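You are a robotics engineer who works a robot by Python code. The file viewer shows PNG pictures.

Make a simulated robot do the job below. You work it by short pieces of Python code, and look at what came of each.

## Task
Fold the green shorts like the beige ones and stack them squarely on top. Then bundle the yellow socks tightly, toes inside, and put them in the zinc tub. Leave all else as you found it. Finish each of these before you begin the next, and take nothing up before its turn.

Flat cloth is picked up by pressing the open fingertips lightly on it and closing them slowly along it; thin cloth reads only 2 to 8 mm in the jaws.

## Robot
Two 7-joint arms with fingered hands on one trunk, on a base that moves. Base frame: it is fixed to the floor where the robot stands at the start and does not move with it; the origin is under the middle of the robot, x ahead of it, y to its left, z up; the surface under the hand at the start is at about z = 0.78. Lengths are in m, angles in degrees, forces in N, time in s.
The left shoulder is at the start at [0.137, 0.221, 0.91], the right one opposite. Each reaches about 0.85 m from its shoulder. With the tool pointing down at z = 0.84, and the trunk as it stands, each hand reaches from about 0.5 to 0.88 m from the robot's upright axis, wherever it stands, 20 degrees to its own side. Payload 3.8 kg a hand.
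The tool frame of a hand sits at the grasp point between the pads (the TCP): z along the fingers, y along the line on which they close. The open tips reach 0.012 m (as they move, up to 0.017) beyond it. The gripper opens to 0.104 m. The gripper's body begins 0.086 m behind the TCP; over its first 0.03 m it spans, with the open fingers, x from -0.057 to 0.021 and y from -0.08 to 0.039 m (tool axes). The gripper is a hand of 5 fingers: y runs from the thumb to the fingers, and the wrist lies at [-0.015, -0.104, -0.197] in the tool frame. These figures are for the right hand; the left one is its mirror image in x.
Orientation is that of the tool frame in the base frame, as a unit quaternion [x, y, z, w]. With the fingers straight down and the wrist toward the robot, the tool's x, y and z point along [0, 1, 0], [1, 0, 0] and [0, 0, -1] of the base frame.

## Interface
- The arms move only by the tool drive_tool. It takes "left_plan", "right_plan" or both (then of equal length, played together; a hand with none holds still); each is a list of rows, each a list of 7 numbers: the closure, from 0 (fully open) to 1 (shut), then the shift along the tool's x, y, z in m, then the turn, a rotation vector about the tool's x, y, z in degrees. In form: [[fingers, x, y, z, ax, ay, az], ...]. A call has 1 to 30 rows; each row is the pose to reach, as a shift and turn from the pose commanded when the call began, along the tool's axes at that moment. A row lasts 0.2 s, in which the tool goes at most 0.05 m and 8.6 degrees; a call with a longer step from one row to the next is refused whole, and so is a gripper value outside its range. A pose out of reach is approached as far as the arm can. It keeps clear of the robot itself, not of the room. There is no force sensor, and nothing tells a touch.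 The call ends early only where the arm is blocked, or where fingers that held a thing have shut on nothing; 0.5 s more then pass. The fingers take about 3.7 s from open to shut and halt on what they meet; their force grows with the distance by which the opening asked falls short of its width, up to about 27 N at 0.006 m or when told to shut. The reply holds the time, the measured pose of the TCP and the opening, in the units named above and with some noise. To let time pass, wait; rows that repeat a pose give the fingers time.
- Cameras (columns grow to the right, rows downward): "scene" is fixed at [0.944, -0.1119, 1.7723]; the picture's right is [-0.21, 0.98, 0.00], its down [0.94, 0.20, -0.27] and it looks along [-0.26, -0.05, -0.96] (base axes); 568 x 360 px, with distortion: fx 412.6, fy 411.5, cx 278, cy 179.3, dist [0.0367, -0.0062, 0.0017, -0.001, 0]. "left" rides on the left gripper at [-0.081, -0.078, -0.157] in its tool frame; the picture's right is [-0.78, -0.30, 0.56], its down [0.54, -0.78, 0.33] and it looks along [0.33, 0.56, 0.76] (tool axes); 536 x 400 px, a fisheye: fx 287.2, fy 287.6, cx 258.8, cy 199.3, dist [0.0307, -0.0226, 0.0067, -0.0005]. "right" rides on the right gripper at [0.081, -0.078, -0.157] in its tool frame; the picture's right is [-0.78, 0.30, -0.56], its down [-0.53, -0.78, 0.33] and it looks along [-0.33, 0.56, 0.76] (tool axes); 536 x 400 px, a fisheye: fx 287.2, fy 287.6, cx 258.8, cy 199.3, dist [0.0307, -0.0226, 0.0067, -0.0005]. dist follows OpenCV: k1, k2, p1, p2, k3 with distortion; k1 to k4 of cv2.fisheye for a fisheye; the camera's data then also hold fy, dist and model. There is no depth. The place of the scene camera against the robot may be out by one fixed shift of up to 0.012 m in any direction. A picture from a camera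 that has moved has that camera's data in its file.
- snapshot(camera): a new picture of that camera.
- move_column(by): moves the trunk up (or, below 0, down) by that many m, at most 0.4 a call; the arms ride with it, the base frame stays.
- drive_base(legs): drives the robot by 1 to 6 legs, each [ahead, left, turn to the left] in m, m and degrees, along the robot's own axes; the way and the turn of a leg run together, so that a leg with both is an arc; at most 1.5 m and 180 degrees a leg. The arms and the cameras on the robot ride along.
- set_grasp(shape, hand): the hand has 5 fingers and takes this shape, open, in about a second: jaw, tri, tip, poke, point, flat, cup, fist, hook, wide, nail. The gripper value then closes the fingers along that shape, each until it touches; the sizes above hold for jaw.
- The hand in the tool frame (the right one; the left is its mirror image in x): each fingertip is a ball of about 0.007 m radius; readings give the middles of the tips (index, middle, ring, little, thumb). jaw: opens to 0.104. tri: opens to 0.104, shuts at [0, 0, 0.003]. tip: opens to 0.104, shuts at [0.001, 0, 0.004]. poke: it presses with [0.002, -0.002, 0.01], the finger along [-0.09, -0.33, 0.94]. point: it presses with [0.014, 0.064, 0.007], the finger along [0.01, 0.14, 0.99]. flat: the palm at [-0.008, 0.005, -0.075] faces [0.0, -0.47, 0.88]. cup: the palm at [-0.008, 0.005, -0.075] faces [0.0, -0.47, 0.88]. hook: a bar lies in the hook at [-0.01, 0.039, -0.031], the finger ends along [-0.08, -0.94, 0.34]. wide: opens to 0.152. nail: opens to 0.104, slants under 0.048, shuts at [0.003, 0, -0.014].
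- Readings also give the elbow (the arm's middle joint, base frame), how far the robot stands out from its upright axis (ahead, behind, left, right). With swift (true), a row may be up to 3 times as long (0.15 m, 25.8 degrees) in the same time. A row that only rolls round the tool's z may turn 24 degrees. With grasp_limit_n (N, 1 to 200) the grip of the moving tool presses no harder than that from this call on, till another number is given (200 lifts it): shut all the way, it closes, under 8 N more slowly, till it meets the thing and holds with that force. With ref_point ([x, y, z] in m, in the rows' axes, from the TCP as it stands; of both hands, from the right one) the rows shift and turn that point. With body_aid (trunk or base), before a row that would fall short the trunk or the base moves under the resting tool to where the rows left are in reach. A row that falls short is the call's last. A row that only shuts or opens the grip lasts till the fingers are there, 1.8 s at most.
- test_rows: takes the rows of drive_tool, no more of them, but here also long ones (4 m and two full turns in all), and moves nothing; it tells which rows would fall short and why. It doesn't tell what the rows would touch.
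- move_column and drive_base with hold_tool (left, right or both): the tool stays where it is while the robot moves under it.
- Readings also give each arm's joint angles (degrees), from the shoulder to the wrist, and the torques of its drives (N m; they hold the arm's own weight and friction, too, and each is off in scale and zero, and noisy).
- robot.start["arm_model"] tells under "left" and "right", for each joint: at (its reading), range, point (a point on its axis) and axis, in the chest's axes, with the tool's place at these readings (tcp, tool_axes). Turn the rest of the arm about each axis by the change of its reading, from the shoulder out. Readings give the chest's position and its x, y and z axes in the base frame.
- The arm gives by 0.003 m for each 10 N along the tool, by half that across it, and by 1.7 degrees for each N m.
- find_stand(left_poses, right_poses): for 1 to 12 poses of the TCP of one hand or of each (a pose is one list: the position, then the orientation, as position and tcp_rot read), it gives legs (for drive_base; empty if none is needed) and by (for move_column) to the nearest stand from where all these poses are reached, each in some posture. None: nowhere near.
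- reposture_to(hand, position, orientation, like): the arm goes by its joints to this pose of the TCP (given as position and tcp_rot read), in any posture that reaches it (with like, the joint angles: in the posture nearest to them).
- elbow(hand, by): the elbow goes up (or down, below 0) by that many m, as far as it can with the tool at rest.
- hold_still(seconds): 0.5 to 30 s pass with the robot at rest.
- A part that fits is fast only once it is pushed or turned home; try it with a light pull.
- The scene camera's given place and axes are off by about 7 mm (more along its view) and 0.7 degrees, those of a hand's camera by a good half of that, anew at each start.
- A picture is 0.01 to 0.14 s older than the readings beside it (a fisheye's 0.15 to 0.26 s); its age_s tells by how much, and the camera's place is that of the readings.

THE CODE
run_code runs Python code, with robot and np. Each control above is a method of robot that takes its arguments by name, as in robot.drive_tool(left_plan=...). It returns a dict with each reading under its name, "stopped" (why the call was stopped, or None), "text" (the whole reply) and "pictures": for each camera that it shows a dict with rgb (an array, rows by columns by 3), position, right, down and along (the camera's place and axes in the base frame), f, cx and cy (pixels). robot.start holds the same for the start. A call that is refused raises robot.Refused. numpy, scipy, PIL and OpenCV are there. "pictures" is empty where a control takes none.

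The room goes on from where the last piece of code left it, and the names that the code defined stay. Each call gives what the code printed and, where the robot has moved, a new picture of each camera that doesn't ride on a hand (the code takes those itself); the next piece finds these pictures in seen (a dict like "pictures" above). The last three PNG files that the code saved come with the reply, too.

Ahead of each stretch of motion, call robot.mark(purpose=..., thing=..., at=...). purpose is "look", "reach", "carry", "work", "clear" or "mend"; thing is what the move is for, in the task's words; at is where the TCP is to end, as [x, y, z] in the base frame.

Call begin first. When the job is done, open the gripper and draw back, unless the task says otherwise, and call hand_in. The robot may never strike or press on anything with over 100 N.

Request:
begin()

```text
The code runs in /workdir/runs/start0.
clock: 0.0
left_position: [0.5473, 0.1779, 0.984]
left_tcp_rot: [0.706, 0.708, 0.0, 0.0]
left_grip_width: 0.1038
left_shape: jaw
left_fingertips: [[-0.0059, 0.0578, 0.0036], [0.0112, 0.0592, 0.004], [0.0272, 0.0606, -0.0001], [0.043, 0.0575, -0.019], [0.001, -0.0583, 0.0023]]
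left_joint angles: [150.4, 54.1, -80.2, 108.8, 90.1, -97.3, 54.7]
left_joint torques: [11.44, -2.46, 6.51, -2.02, -0.52, 0.5, 0.05]
left_elbow: [0.297, 0.4411, 1.0211]
right_position: [0.5047, -0.197, 0.9982]
right_tcp_rot: [0.707, 0.707, -0.001, -0.003]
right_grip_width: 0.1038
right_shape: jaw
right_fingertips: [[0.0059, 0.0579, 0.0034], [-0.011, 0.0587, 0.0039], [-0.0286, 0.0598, 0.0], [-0.0432, 0.0567, -0.0194], [0.0003, -0.0581, 0.0018]]
right_joint angles: [152.8, 59.3, -76.7, 113.7, 94.7, -101.5, 55.0]
right_joint torques: [9.76, -2.94, 5.48, -3.27, -0.71, 0.41, -0.04]
right_elbow: [0.2741, -0.4582, 1.0169]
trunk travel left (down, up): [-0.03, 0.427]
robot x, y, heading: [-0.0003, 0.001, 0.0]
stands out: [0.63, 0.32, 0.51, 0.53]
chest position: [0.102, -0.0, 0.9276]
chest axes: [[0.8909, 0.0, -0.4541], [0.0, 1.0, 0.0], [0.4541, 0.0, 0.8909]]
at 0 s; pictures: scene
```

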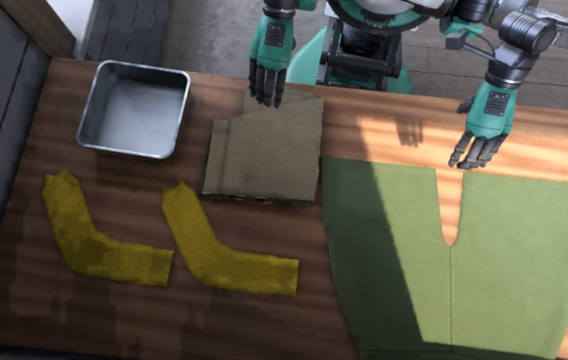

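```python
import json, cv2
from PIL import Image
print(robot.start.keys())
print({k:v for k,v in robot.start.items() if k not in('pictures','text')})
print([m for m in dir(robot) if not m.startswith('_')])
P={}
for c in ['scene','left','right']:
    r=robot.snapshot(camera=c)
    p=r['pictures'][c]; P[c]=p
    print(c,{k:v for k,v in p.items() if k!='rgb'})
    Image.fromarray(p['rgb']).resize((p['rgb'].shape[1]*3 if c=='scene' else 1072,p['rgb'].shape[0]*3 if c=='scene' else 800),Image.LANCZOS).save(f'{c}.png')
```

```text
dict_keys(['stopped', 'text', 'clock', 'left_position', 'left_tcp_rot', 'left_grip_width', 'left_shape', 'left_fingertips', 'left_joint angles', 'left_joint torques', 'left_elbow', 'right_position', 'right_tcp_rot', 'right_grip_width', 'right_shape', 'right_fingertips', 'right_joint angles', 'right_joint torques', 'right_elbow', 'trunk travel left (down, up)', 'robot x, y, heading', 'stands out', 'chest position', 'chest axes', 'pictures', 'arm_model'])
{'stopped': None, 'clock': 0.0, 'left_position': [0.5473, 0.1779, 0.984], 'left_tcp_rot': [0.706, 0.708, 0.0, 0.0], 'left_grip_width': 0.1038, 'left_shape': 'jaw', 'left_fingertips': [[-0.0059, 0.0578, 0.0036], [0.0112, 0.0592, 0.004], [0.0272, 0.0606, -0.0001], [0.043, 0.0575, -0.019], [0.001, -0.0583, 0.0023]], 'left_joint angles': [150.4, 54.1, -80.2, 108.8, 90.1, -97.3, 54.7], 'left_joint torques': [11.44, -2.46, 6.51, -2.02, -0.52, 0.5, 0.05], 'left_elbow': [0.297, 0.4411, 1.0211], 'right_position': [0.5047, -0.197, 0.9982], 'right_tcp_rot': [0.707, 0.707, -0.001, -0.003], 'right_grip_width': 0.1038, 'right_shape': 'jaw', 'right_fingertips': [[0.0059, 0.0579, 0.0034], [-0.011, 0.0587, 0.0039], [-0.0286, 0.0598, 0.0], [-0.0432, 0.0567, -0.0194], [0.0003, -0.0581, 0.0018]], 'right_joint angles': [152.8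, 59.3, -76.7, 113.7, 94.7, -101.5, 55.0], 'right_joint torques': [9.76, -2.94, 5.48, -3.27, -0.71, 0.41, -0.04], 'right_elbow': [0.2741, -0.4582, 1.0169], 'trunk travel left (down, up)': [-0.03, 0.427], 'robot x, y, heading': [-0.0003, 0.001, 0.0], 'stands out': [0.63, 0.32, 0.51, 0.53], 'chest position': [0.102, -0.0, 0.9276], 'chest axes': [[0.8909, 0.0, -0.4541], [0.0, 1.0, 0.0], [0.4541, 0.0, 0.8909]], 'arm_model': {'left': {'at': [150.37, 54.09, -80.23, 108.84, 90.15, -97.25, 54.71], 'range': [[-66.0, 170.0], [-23.0, 147.0], [-147.0, 147.0], [2.0, 144.0], [-164.0, 164.0], [-115.0, 115.0], [-172.0, 172.0]], 'point': [[0.0395, 0.1521, 0.0001], [0.0395, 0.2211, 0.0001], [0.0649, 0.2921, 0.0448], [0.1315, 0.4405, 0.172], [0.1566, 0.3728, 0.2537], [0.1879, 0.1925, 0.3812], [0.2373, 0.1926, 0.357]], 'axis': [[0.0, -1.0, 0.0], [-0.8694, 0.0, 0.4941], [-0.2898, -0.81, -0.5099], [0.9247, -0.0995, -0.3674], [-0.1401, 0.8086, -0.5715], [-0.3564, -0.5796, -0.7328], [-0.8987, -0.0019, 0.4385]], 'slides': [False, False, False, False, False, False, False], 'tcp': [0.3705, 0.1778, 0.2528], 'tool_axes': [[-0.0027, 1.0, -0.0013], [0.8911, 0.003, 0.4538], [0.4538, 0.0001, -0.8911]]}, 'right': {'at': [152.79, 59.34, -76.74, 113.73, 94.7, -101.48, 54.96], 'range': [[-66.0, 170.0], [-23.0, 147.0], [-147.0, 147.0], [2.0, 144.0], [-164.0, 164.0], [-115.0, 115.0], [-172.0, 172.0]], 'point': [[0.0395, -0.1521, 0.0001], [0.0395, -0.2211, 0.0001], [0.06, -0.2965, 0.0399], [0.1129, -0.4576, 0.1577], [0.1286, -0.391, 0.2426], [0.1442, -0.2124, 0.3753], [0.1935, -0.2123, 0.351]], 'axis': [[0.0, -1.0, 0.0], [0.8895, 0.0, -0.4569], [0.233, -0.8602, 0.4536], [-0.9559, -0.117, 0.2693], [0.0697, 0.8005, 0.5952], [0.3626, -0.5762, 0.7325], [0.8969, 0.0021, -0.4423]], 'slides': [False, False, False, False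, False, False, False], 'tcp': [0.3262, -0.1969, 0.2462], 'tool_axes': [[-0.0008, 1.0, 0.0032], [0.893, -0.0008, 0.4501], [0.4501, 0.0032, -0.893]]}}}
['Refused', 'start']
scene {'position': array([ 0.944 , -0.1119,  1.7723]), 'right': array([-0.2061,  0.9785,  0.    ]), 'down': array([ 0.9431,  0.1986, -0.2666]), 'along': array([-0.2609, -0.0549, -0.9638]), 'f': 412.6, 'cx': 278.0, 'cy': 179.3, 'fy': 411.5, 'dist': array([ 0.0367, -0.0062,  0.0017, -0.001 ,  0.    ]), 'model': 'radial', 'age_s': 0.027}
left {'position': array([0.4695, 0.0969, 1.1407]), 'right': array([-0.2938, -0.7775, -0.556 ]), 'down': array([-0.7784,  0.5323, -0.3329]), 'along': array([ 0.5548,  0.3349, -0.7615]), 'f': 287.2, 'cx': 258.8, 'cy': 199.3, 'fy': 287.6, 'dist': array([ 0.0307, -0.0226,  0.0067, -0.0005]), 'model': 'fisheye', 'age_s': 0.203}
right {'position': array([ 0.4277, -0.1159,  1.156 ]), 'right': array([ 0.2978, -0.7776,  0.5537]), 'down': array([-0.7788, -0.5334, -0.3302]), 'along': array([ 0.5522, -0.333 , -0.7644]), 'f': 287.2, 'cx': 258.8, 'cy': 199.3, 'fy': 287.6, 'dist': array([ 0.0307, -0.0226,  0.0067, -0.0005]), 'model': 'fisheye', 'age_s': 0.223}
at 0 s; pictures: scene.png, left.png, right.png
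```

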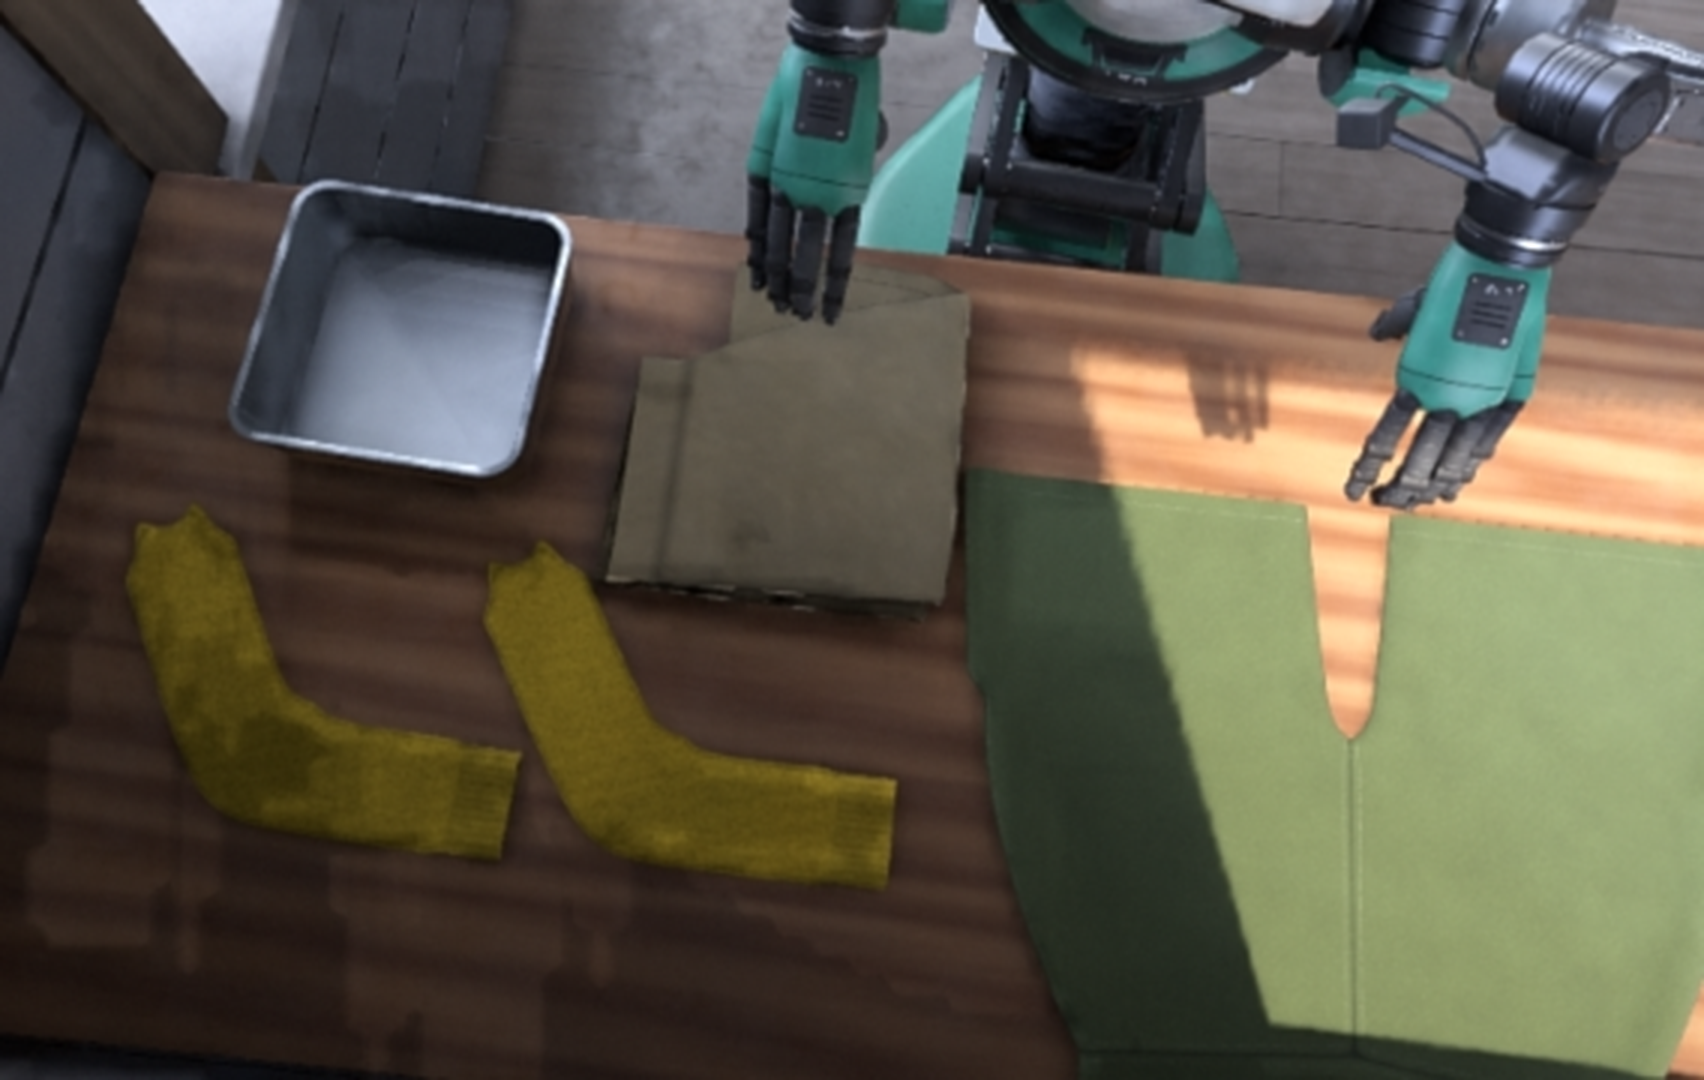

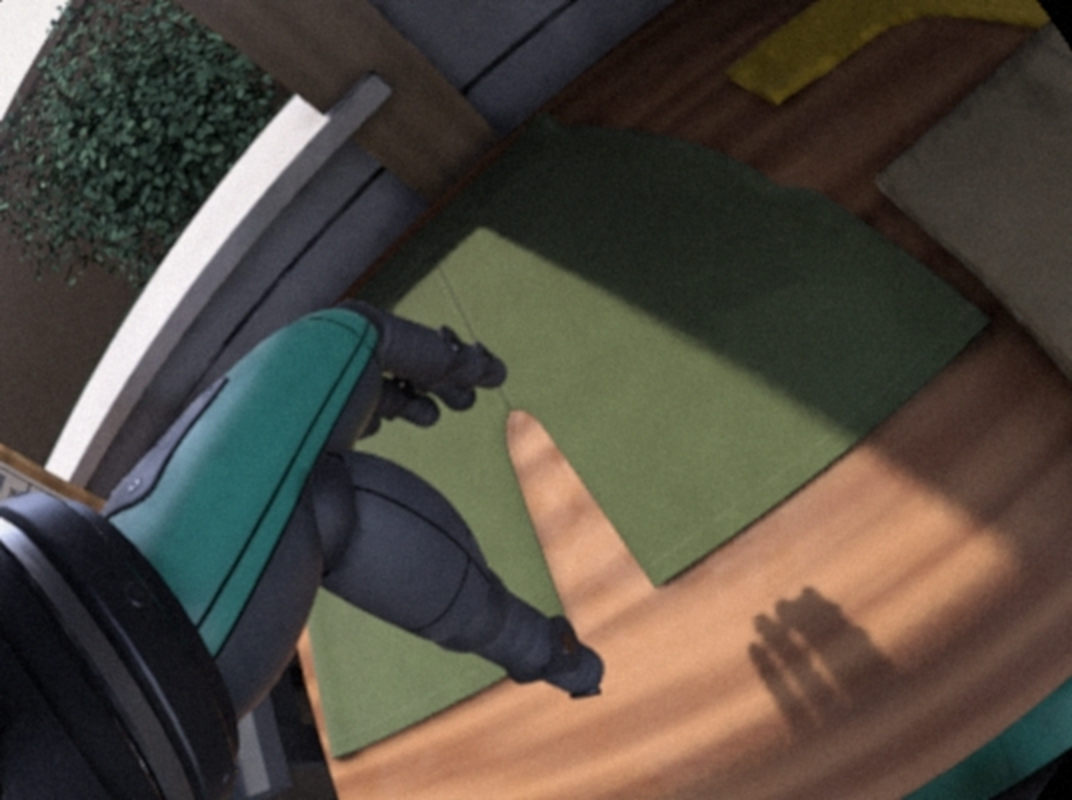

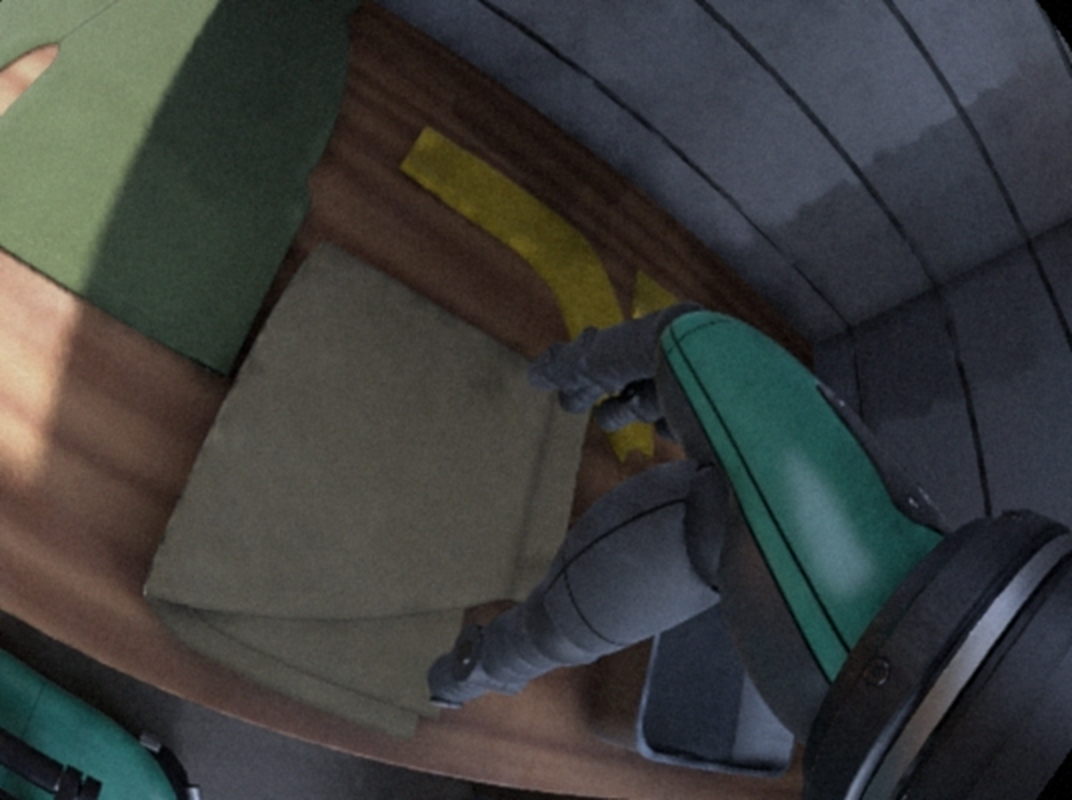

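```python
from scipy.spatial.transform import Rotation as Rot
def proj(p,X):
    X=np.asarray(X,float); d=X-p['position']
    x=d@p['right']; y=d@p['down']; z=d@p['along']
    k=p['dist']
    if p['model']=='fisheye':
        r=np.hypot(x,y); th=np.arctan2(r,z)
        thd=th*(1+k[0]*th**2+k[1]*th**4+k[2]*th**6+k[3]*th**8)
        s=thd/np.maximum(r,1e-9)
        u=p['f']*x*s+p['cx']; v=p['fy']*y*s+p['cy']
        bad=th>1.45
    else:
        a=x/z;b=y/z;r2=a*a+b*b
        rad=1+k[0]*r2+k[1]*r2**2+k[4]*r2**3
        u=p['f']*(a*rad+2*k[2]*a*b+k[3]*(r2+2*a*a))+p['cx']
        v=p['fy']*(b*rad+k[2]*(r2+2*b*b)+2*k[3]*a*b)+p['cy']
        bad=z<=0
    return np.stack([np.where(bad,-1e3,u),np.where(bad,-1e3,v)],-1)
def ray(p,u,v):
    K=np.array([[p['f'],0,p['cx']],[0,p['fy'],p['cy']],[0,0,1]])
    pt=np.array([[[u,v]]],float)
    if p['model']=='fisheye':
        n=cv2.fisheye.undistortPoints(pt,K,np.array(p['dist'],float))[0,0]
    else:
        n=cv2.undistortPoints(pt,K,np.array(p['dist'],float))[0,0]
    d=n[0]*p['right']+n[1]*p['down']+p['along']
    return d/np.linalg.norm(d)
def back(p,u,v,z=0.78):
    d=ray(p,u,v); t=(z-p['position'][2])/d[2]
    return p['position']+t*d
def tri(obs):
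    A=np.zeros((3,3));b=np.zeros(3)
    for p,u,v in obs:
        d=ray(p,u,v);M=np.eye(3)-np.outer(d,d);A+=M;b+=M@p['position']
    X=np.linalg.solve(A,b)
    return X,[float(np.linalg.norm(np.cross(X-p['position'],ray(p,u,v)))) for p,u,v in obs]
def ortho(p,name,xr=(0.3,1.15),yr=(-0.9,0.6),z=0.78,res=0.001,gain=1.0,grid=0.05,gamma=0.7):
    xs=np.arange(xr[1],xr[0],-res); ys=np.arange(yr[1],yr[0],-res)
    X=np.stack(np.broadcast_arrays(xs[:,None],ys[None,:],z),-1)
    uv=proj(p,X).astype(np.float32)
    im=cv2.remap(p['rgb'],uv[...,0],uv[...,1],cv2.INTER_CUBIC)
    im=np.clip(255*(im/255.*gain)**gamma,0,255).astype(np.uint8)
    raw=im.copy()
    if grid:
        ov=im.copy()
        for x in np.arange(np.ceil(xr[0]/grid)*grid,xr[1],grid):
            r=int(round((xr[1]-x)/res)); cv2.line(ov,(0,r),(im.shape[1],r),(255,255,255),1)
        for y in np.arange(np.ceil(yr[0]/grid)*grid,yr[1],grid):
            c=int(round((yr[1]-y)/res)); cv2.line(ov,(c,0),(c,im.shape[0]),(255,255,255),1)
        im=cv2.addWeighted(ov,0.22,im,0.78,0)
        for x in np.arange(np.ceil(xr[0]/grid)*grid,xr[1],grid):
            r=int(round((xr[1]-x)/res)); cv2.putText(im,f'{x:.2f}',(2,r-2),0,0.4,(0,255,255),1)
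        for y in np.arange(np.ceil(yr[0]/grid)*grid,yr[1],grid):
            c=int(round((yr[1]-y)/res)); cv2.putText(im,f'{y:.2f}',(c+2,12),0,0.4,(0,255,255),1)
    if name: Image.fromarray(im).save(name)
    return raw
ortho(P['scene'],'o_scene.png')
ortho(P['left'],'o_left.png')
ortho(P['right'],'o_right.png')
P0=dict(P)
```

```text
at 0 s; pictures: o_scene.png, o_left.png, o_right.png
```

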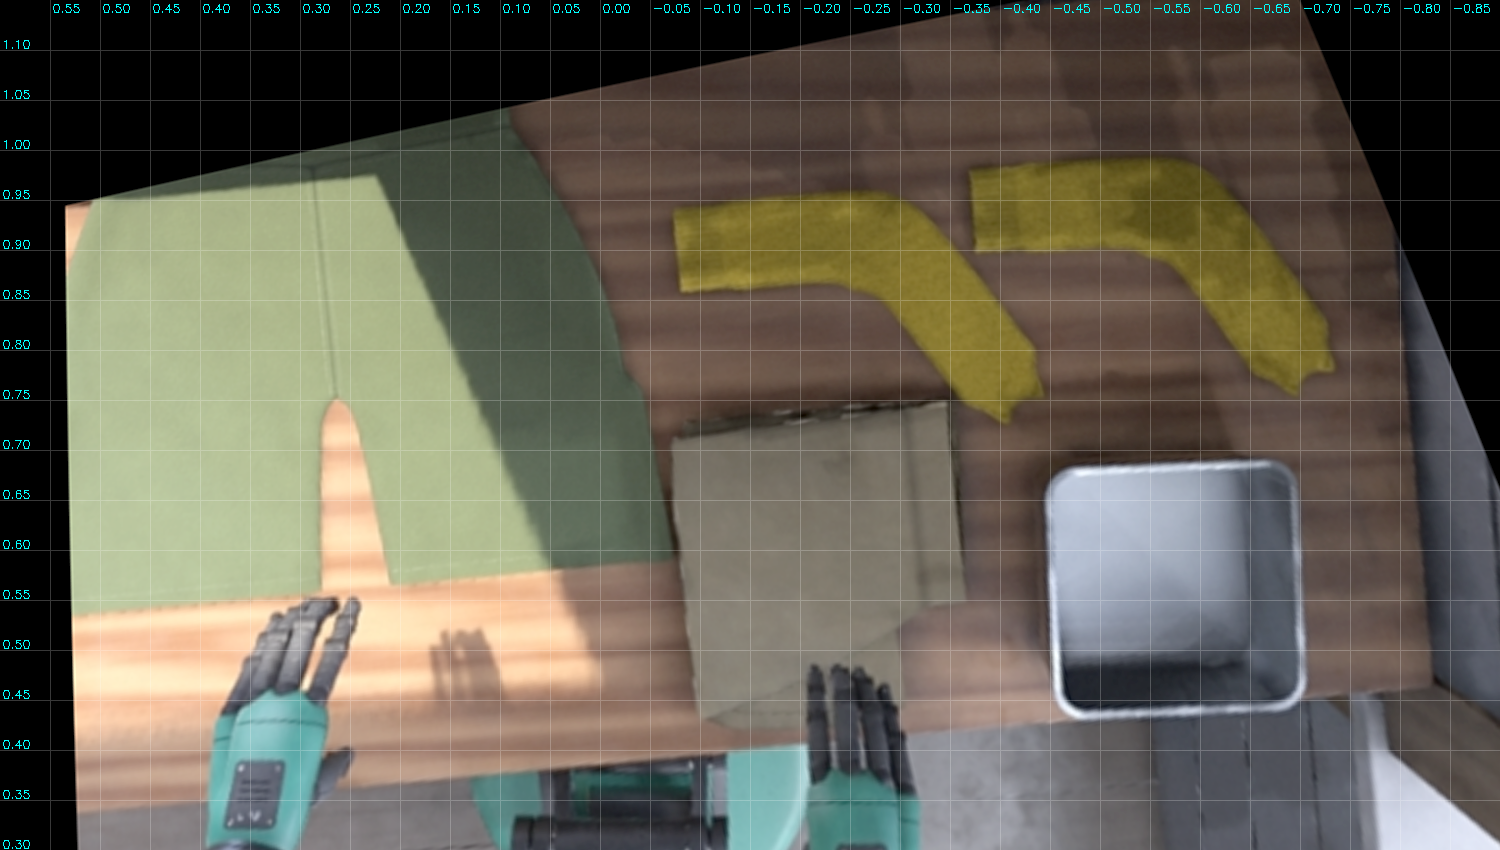

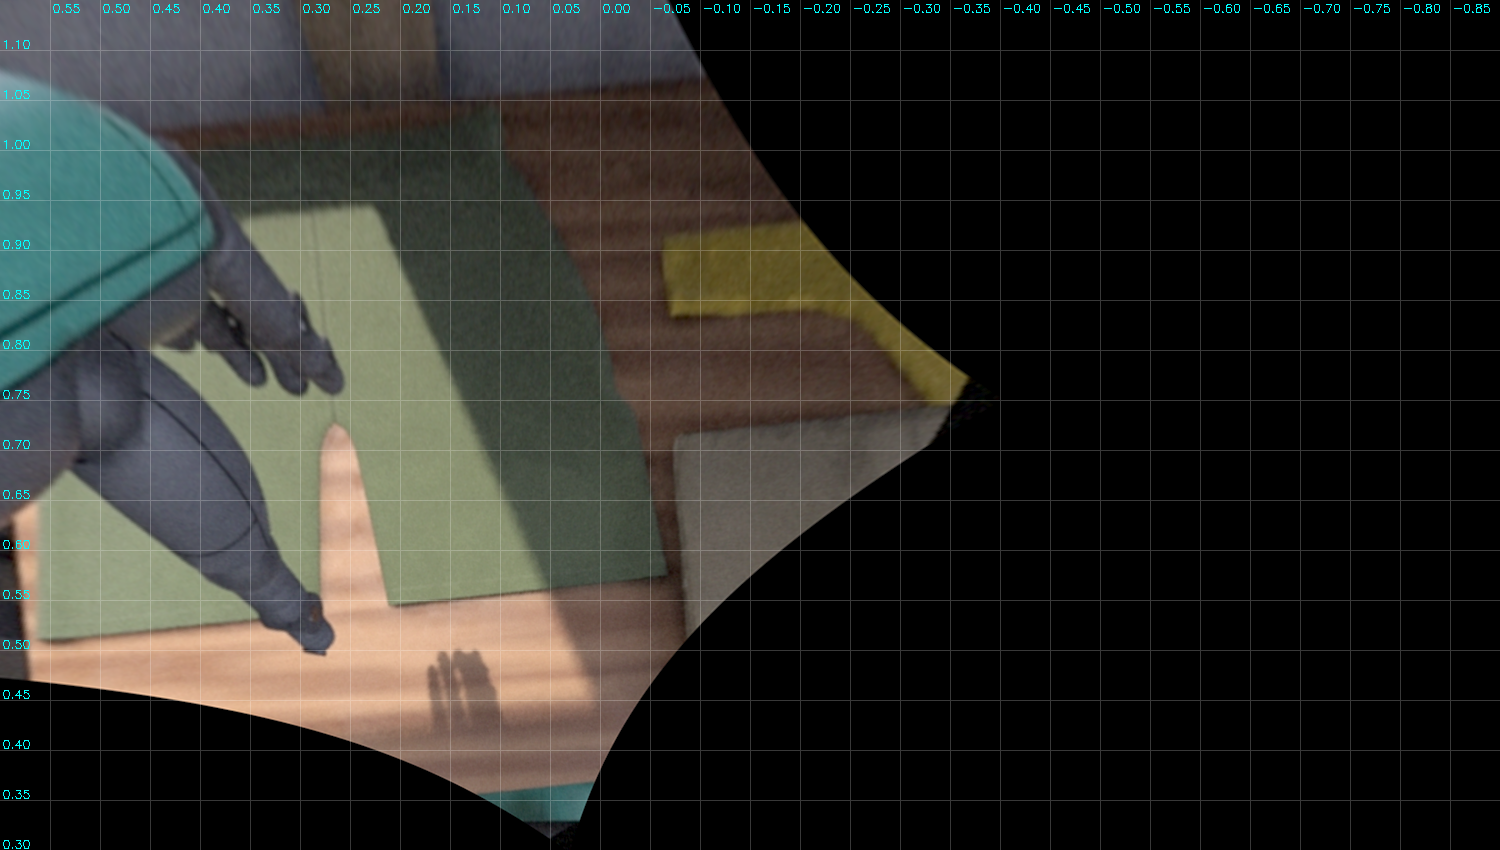

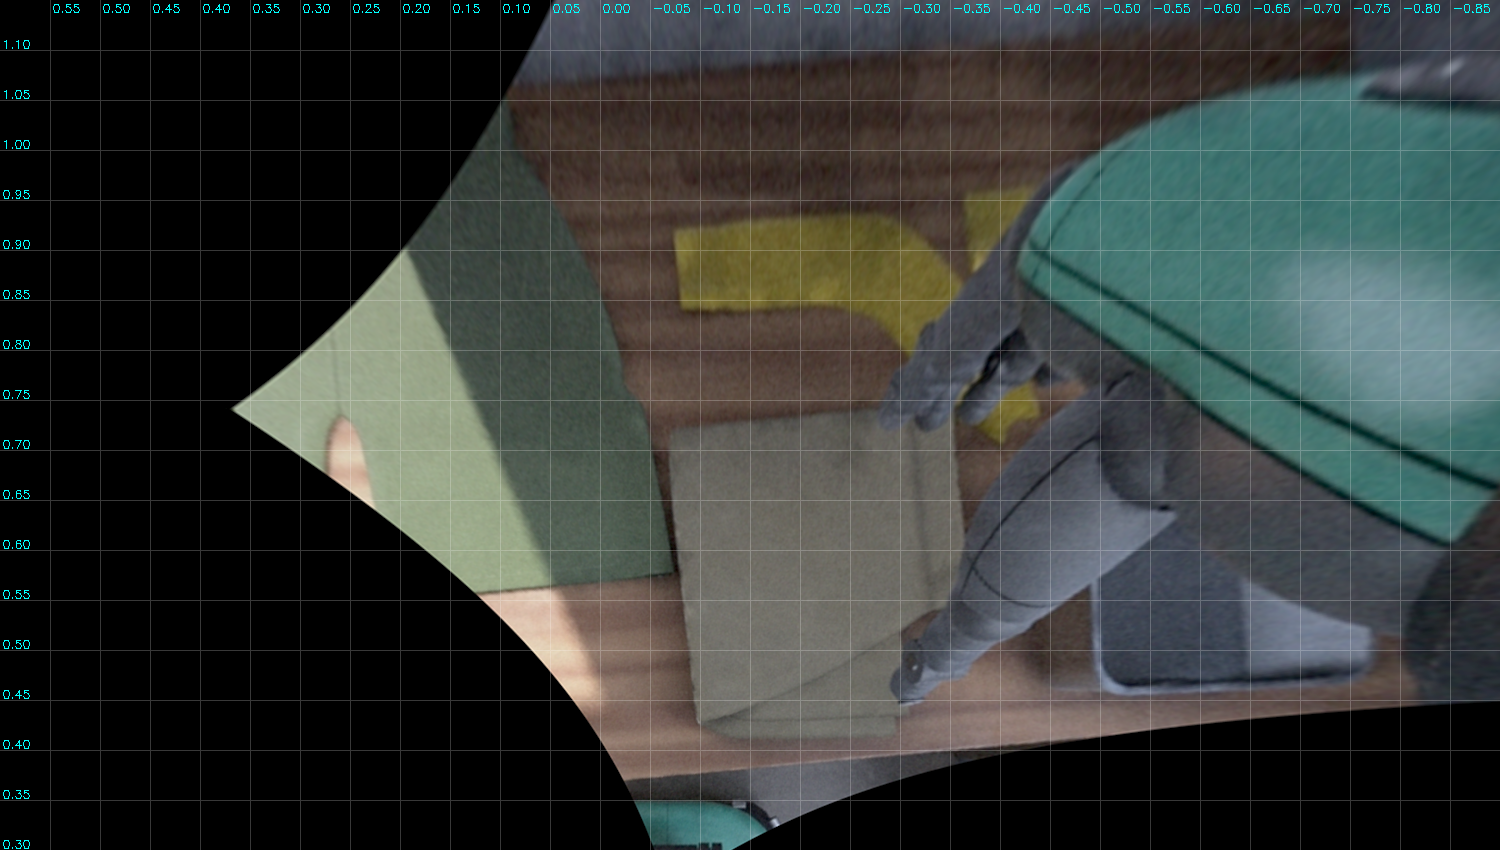

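```python
def snap(c,n=1):
    acc=None
    for i in range(n):
        p=robot.snapshot(camera=c)['pictures'][c]
        a=p['rgb'].astype(np.float32); acc=a if acc is None else acc+a
        pos=[p[k] for k in('position','right','down','along')] if i==0 else [x+p[k] for x,k in zip(pos,('position','right','down','along'))]
    p=dict(p); p['rgb']=np.clip(acc/n+0.5,0,255).astype(np.uint8); p['rgbf']=acc/n
    p['position']=pos[0]/n
    for k,x in zip(('right','down','along'),pos[1:]): p[k]=x/np.linalg.norm(x)
    return p
def crop(p,name,u0,v0,u1,v1,s=6,gain=1.0,gamma=0.7,ticks=10):
    a=p.get('rgbf',p['rgb'].astype(np.float32))[v0:v1,u0:u1]
    a=np.clip(255*(np.clip(a,0,None)/255*gain)**gamma,0,255).astype(np.uint8)
    im=cv2.resize(a,None,fx=s,fy=s,interpolation=cv2.INTER_CUBIC)
    if ticks:
        for u in range((u0//ticks+1)*ticks,u1,ticks):
            c=int((u-u0+0.5)*s); cv2.line(im,(c,0),(c,8),(0,255,255),1); cv2.putText(im,str(u),(c-10,20),0,0.35,(0,255,255),1)
        for v in range((v0//ticks+1)*ticks,v1,ticks):
            r=int((v-v0+0.5)*s); cv2.line(im,(0,r),(8,r),(0,255,255),1); cv2.putText(im,str(v),(10,r+4),0,0.35,(0,255,255),1)
    Image.fromarray(im).save(name)
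for c in ['scene','left','right']: P0[c]=snap(c,8)
crop(P0['scene'],'a.png',180,70,350,230,s=7,gain=1.6)
crop(P0['right'],'b.png',50,100,330,390,s=4,gain=1.8)
crop(P0['left'],'c.png',130,30,536,400,s=3,gain=1.4)
print(robot.snapshot(camera='scene')['text'])
```

```text
taken
at 0 s; pictures: a.png, b.png, c.png
```

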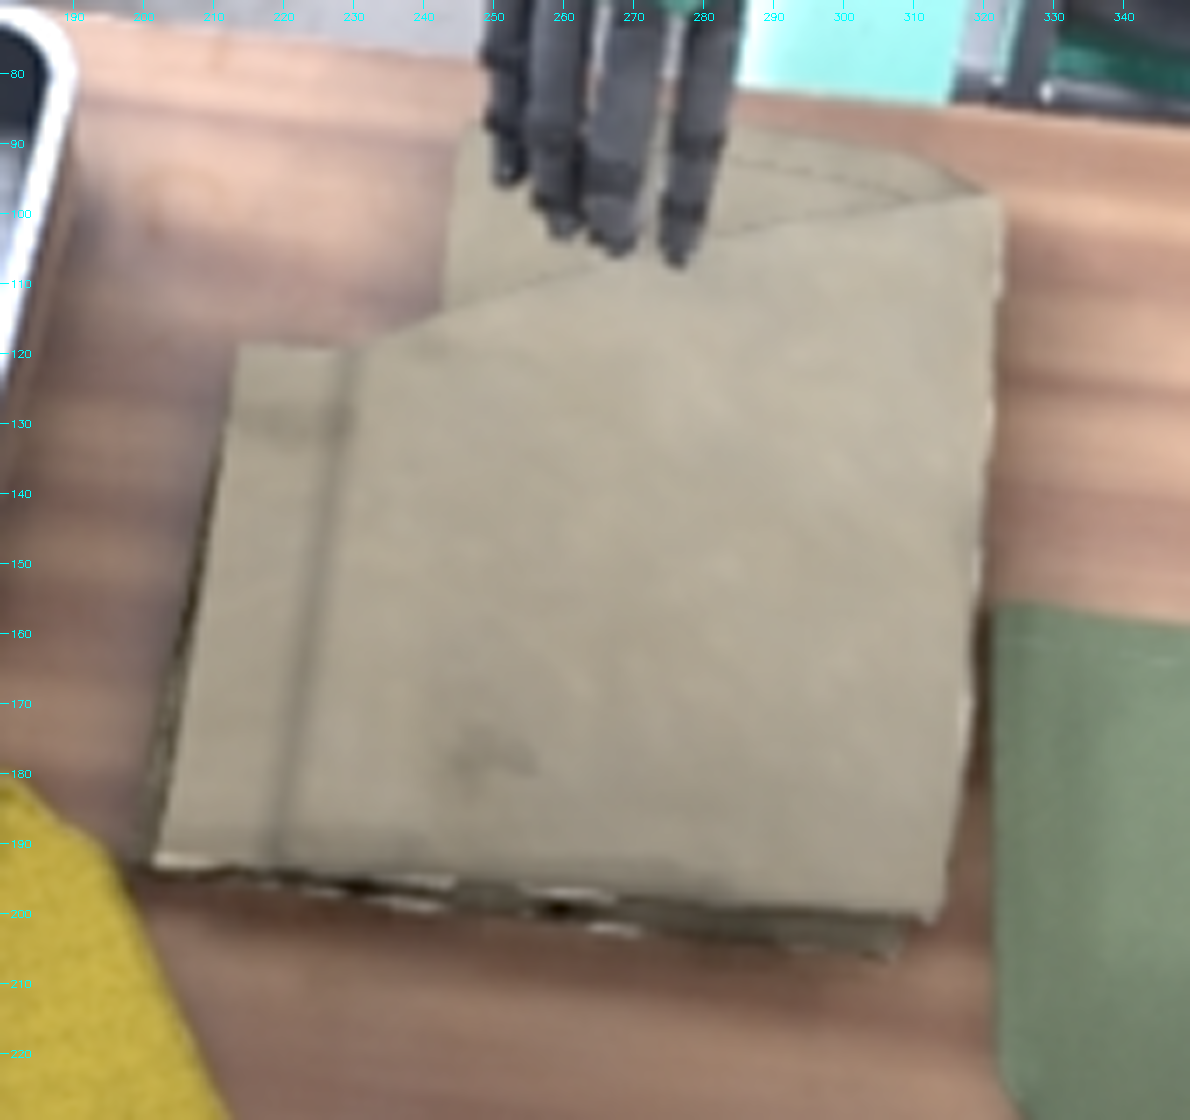

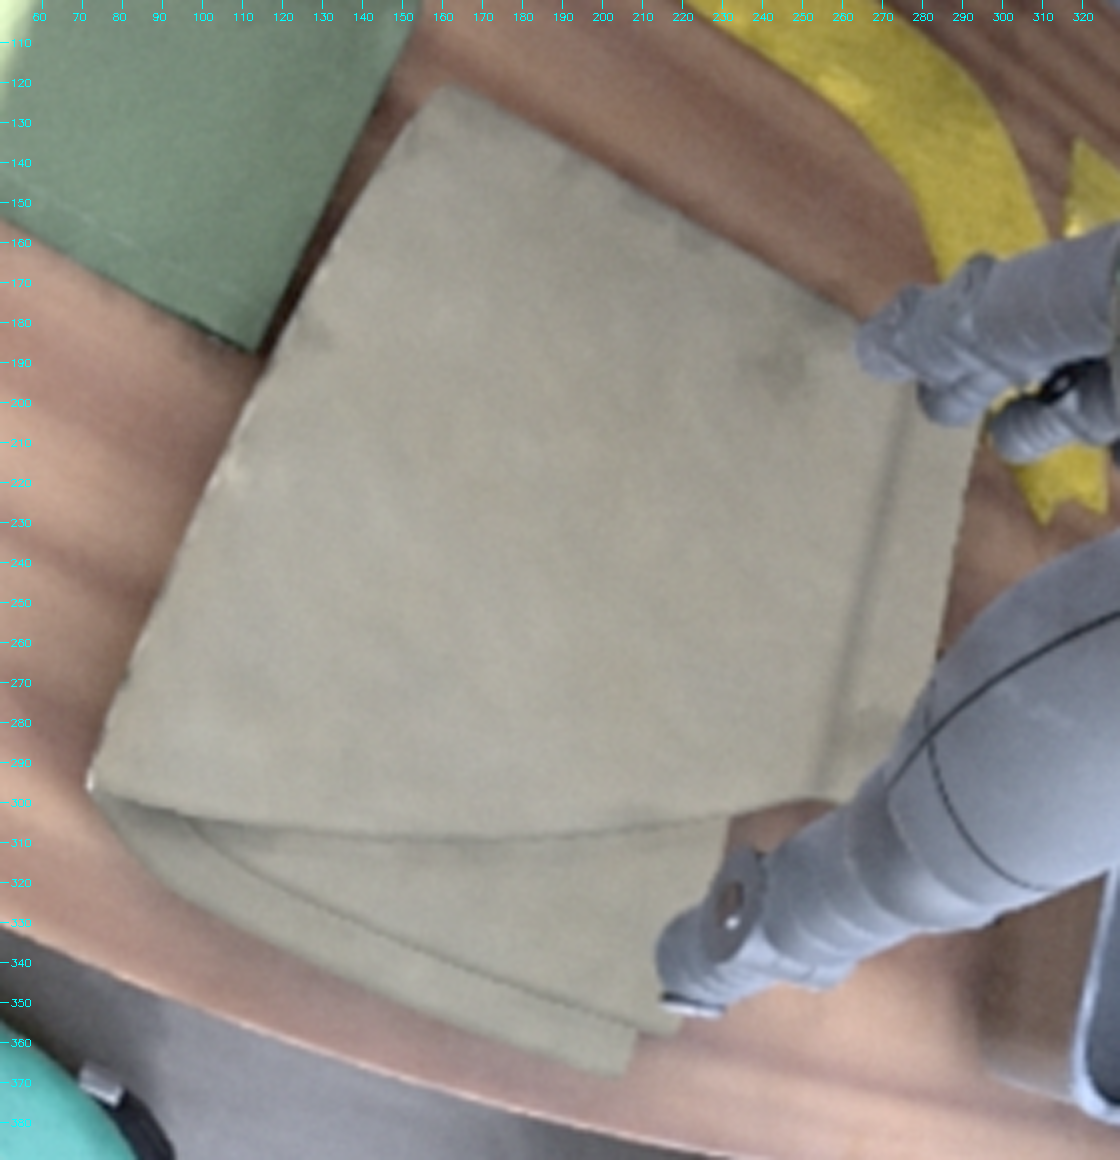

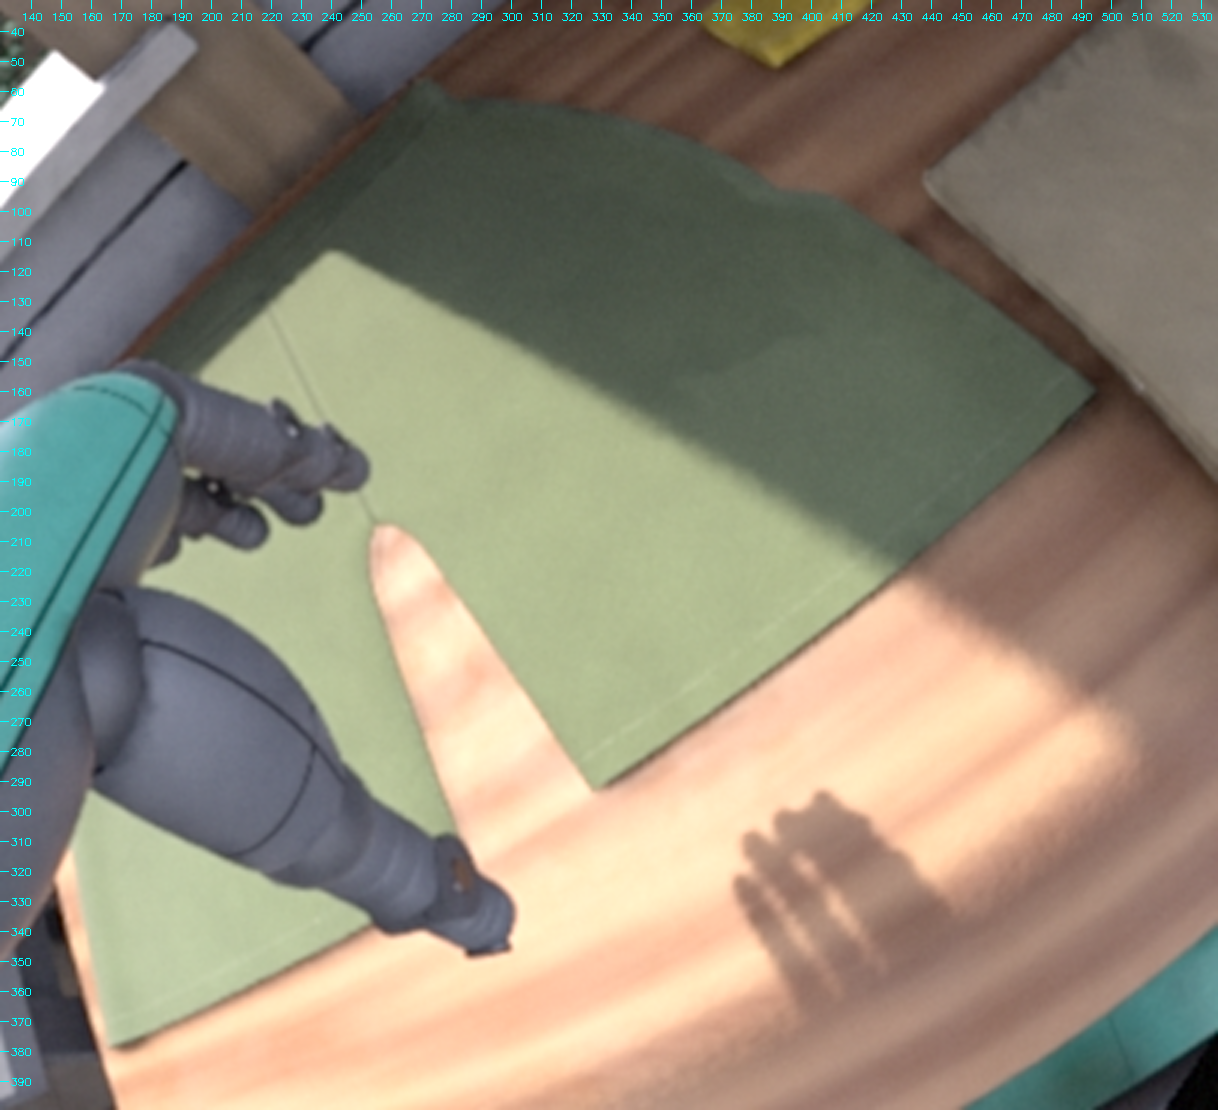

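```python
crop(P0['scene'],'a.png',300,100,568,360,s=4,gain=1.3)
crop(P0['scene'],'b.png',30,150,330,320,s=5,gain=1.6)
crop(P0['right'],'c.png',0,0,350,200,s=4,gain=1.8)
```

```text
at 0 s; pictures: a.png, b.png, c.png
```

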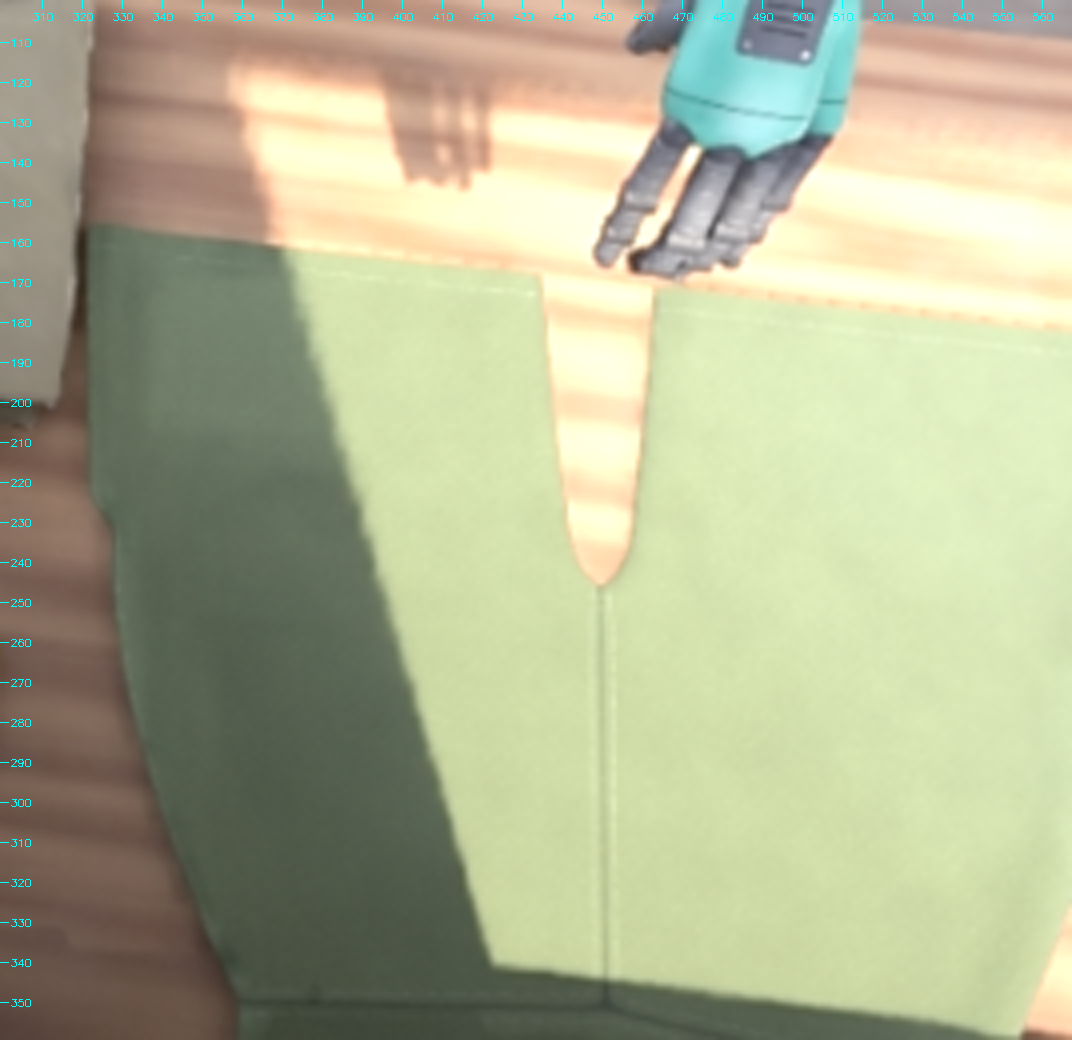

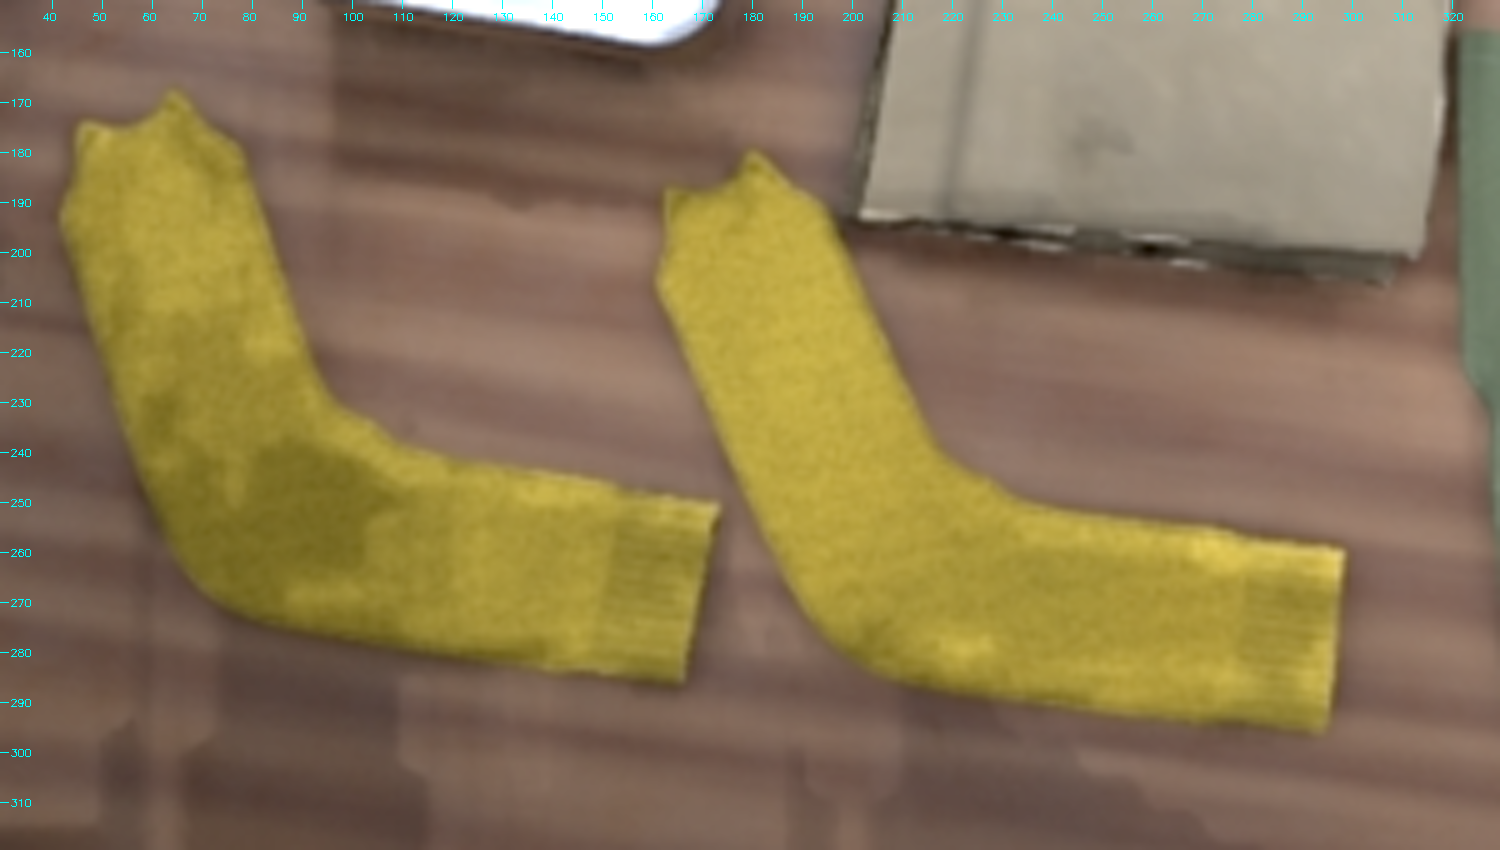

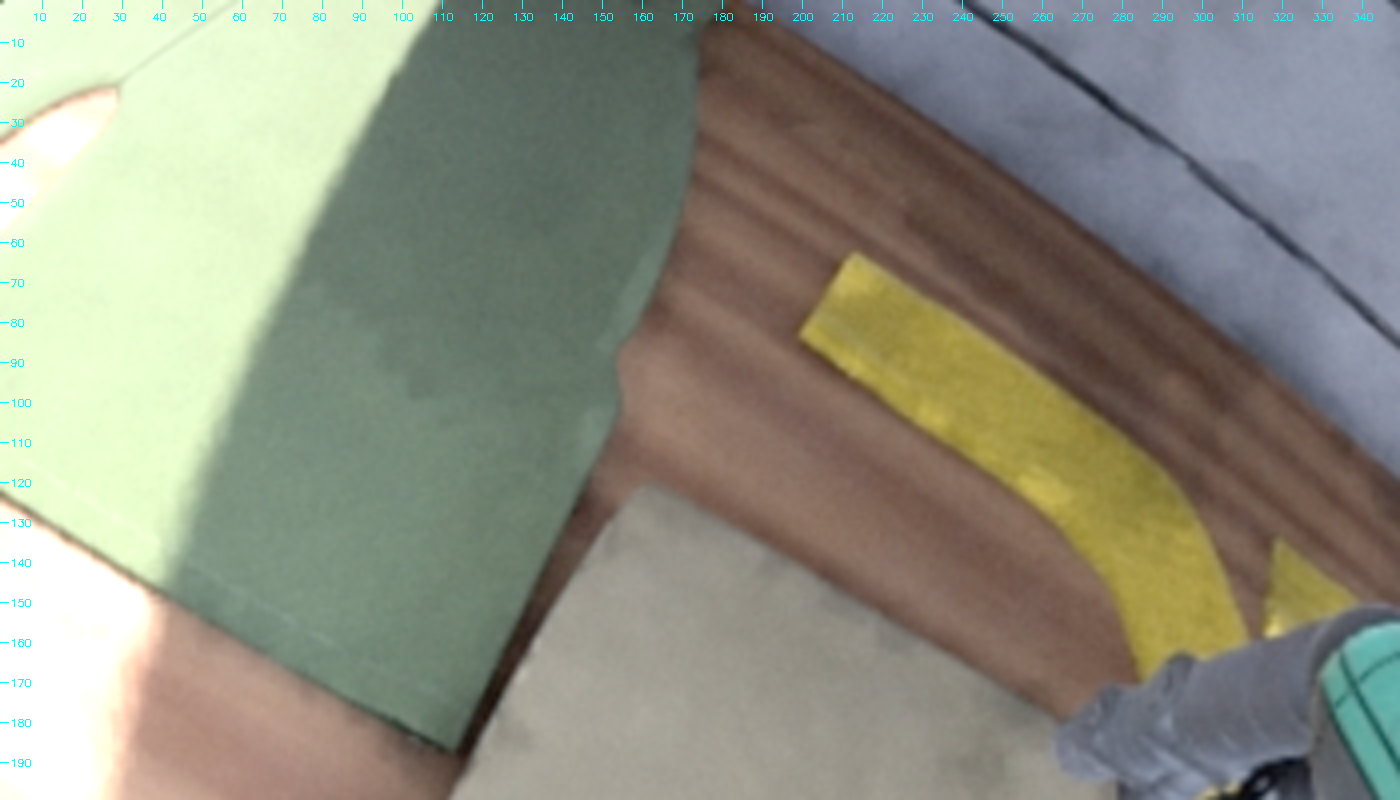

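```python
from scipy.optimize import least_squares
# features: name: (dict cam->uv, on table?)
F={
'crotch':({'scene':(449.5,245.5),'left':(255,204),'right':(29,21)},1),
'hemR':({'scene':(321.5,155.5),'left':(494.5,160),'right':(113,187)},1),
'hemRin':({'scene':(434.5,168),'left':(328.5,292.5)},1),
'sunc':({'scene':(422.3,340.5),'left':(240,112.5)},1),
'cuffA1':({'scene':(298.5,259.3),'left':(388.5,52),'right':(199,83)},1),
'cuffA2':({'scene':(294.7,296),'left':(363,37),'right':(212.5,62)},1),
'cuffB2':({'scene':(166,286),'right':(318.5,133)},1),
'toeA1':({'scene':(180,179.3),'right':(310.5,230.5)},1),
'toeA2':({'scene':(162.7,187),'right':(325.5,227.5)},1),
'bFL':({'scene':(313.2,201),'left':(437,89.5),'right':(160,120.5)},0),
'bNL':({'scene':(322.5,98),'right':(71.5,296)},0),
'bStain':({'scene':(248,178.5),'right':(244,191)},0),
'bBand':({'scene':(229.5,119),'right':(254,298.5)},0),
}
def adj(p,w):
    q=dict(p); R=Rot.from_rotvec(w[3:6]).as_matrix()
    q['position']=p['position']+w[:3]
    for k in('right','down','along'): q[k]=R@p[k]
    return q
cams=['scene','left','right']
def tool(r,h): return np.array(r[h+'_position']),Rot.from_quat(r[h+'_tcp_rot'])
tips=[]
for h,c,i,uv in[('left','scene',0,(451.3,162.5)),('right','scene',0,(276.3,104.5)),('left','left',0,(245,186)),('left','left',4,(293,336)),('right','right',0,(270.5,187)),('right','right',4,(221,341))]:
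    t,R=tool(robot.start,h); X=t+R.apply(robot.start[h+'_fingertips'][i]); tips.append((c,X,uv)); print(h,c,i,proj(P0[c],X),uv)
names=list(F)
x0=np.concatenate([np.zeros(18),[0.785]]+[tri([(P0[c],*uv) for c,uv in F[n][0].items()])[0] for n in names])
def res(x):
    Q={c:adj(P0[c],x[6*i:6*i+6]) for i,c in enumerate(cams)}
    r=[x[0:3]/0.008,x[3:6]/0.008,x[6:9]/0.003,x[9:12]/0.006,x[12:15]/0.003,x[15:18]/0.006]
    for j,n in enumerate(names):
        X=x[19+3*j:22+3*j]
        for c,uv in F[n][0].items(): r.append((proj(Q[c],X)-uv)/0.7)
        if F[n][1]: r.append([(X[2]-x[18])/0.002])
    for c,X,uv in tips: r.append((proj(Q[c],X)-uv)/(2 if c=='scene' else 5))
    return np.concatenate(r)
s=least_squares(res,x0); x=s.x
np.set_printoptions(precision=4,suppress=True,linewidth=150)
print(s.cost,x[:18].reshape(3,6),x[18])
cov=np.linalg.inv(s.jac.T@s.jac); print('sd z',cov[18,18]**.5)
for j,n in enumerate(names): print(n,x[19+3*j:22+3*j])
CAL={c:x[6*i:6*i+6] for i,c in enumerate(cams)}
Q0={c:adj(P0[c],CAL[c]) for c in cams}
ortho(Q0['scene'],'o_scene.png',z=x[18]); ortho(Q0['left'],'o_left.png',z=x[18],yr=(-0.3,0.8))
```

```text
left scene 0 [450.47641663 153.66227918] (451.3, 162.5)
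right scene 0 [278.52744665  98.22996299] (276.3, 104.5)
left left 0 [246.89832329 183.63668393] (245, 186)
left left 4 [290.61977782 335.31255377] (293, 336)
right right 0 [270.64333791 184.34840991] (270.5, 187)
right right 4 [225.77961543 334.95958109] (221, 341)
14.06562991483672 [[-0.0096  0.0007 -0.005   0.0012  0.0044  0.0037]
 [-0.0006 -0.001   0.002  -0.0032 -0.0067 -0.0026]
 [ 0.0007  0.0002  0.001  -0.0016  0.0028  0.004 ]] 0.7752643053891652
sd z 0.004075407194153787
crotch [0.7367 0.265  0.7757]
hemR [ 0.5792 -0.072   0.7765]
hemRin [0.5492 0.2096 0.775 ]
sunc [0.9595 0.2259 0.7751]
cuffA1 [ 0.8449 -0.0785  0.7764]
cuffA2 [ 0.9258 -0.0713  0.7737]
cuffB2 [ 0.9671 -0.366   0.7748]
toeA1 [ 0.7125 -0.4061  0.7751]
toeA2 [ 0.7407 -0.442   0.7751]
bFL [ 0.7034 -0.0715  0.7992]
bNL [ 0.4275 -0.0991  0.7939]
bStain [ 0.6814 -0.24    0.8014]
bBand [ 0.5365 -0.3214  0.797 ]
at 0 s; pictures: o_scene.png, o_left.png
```

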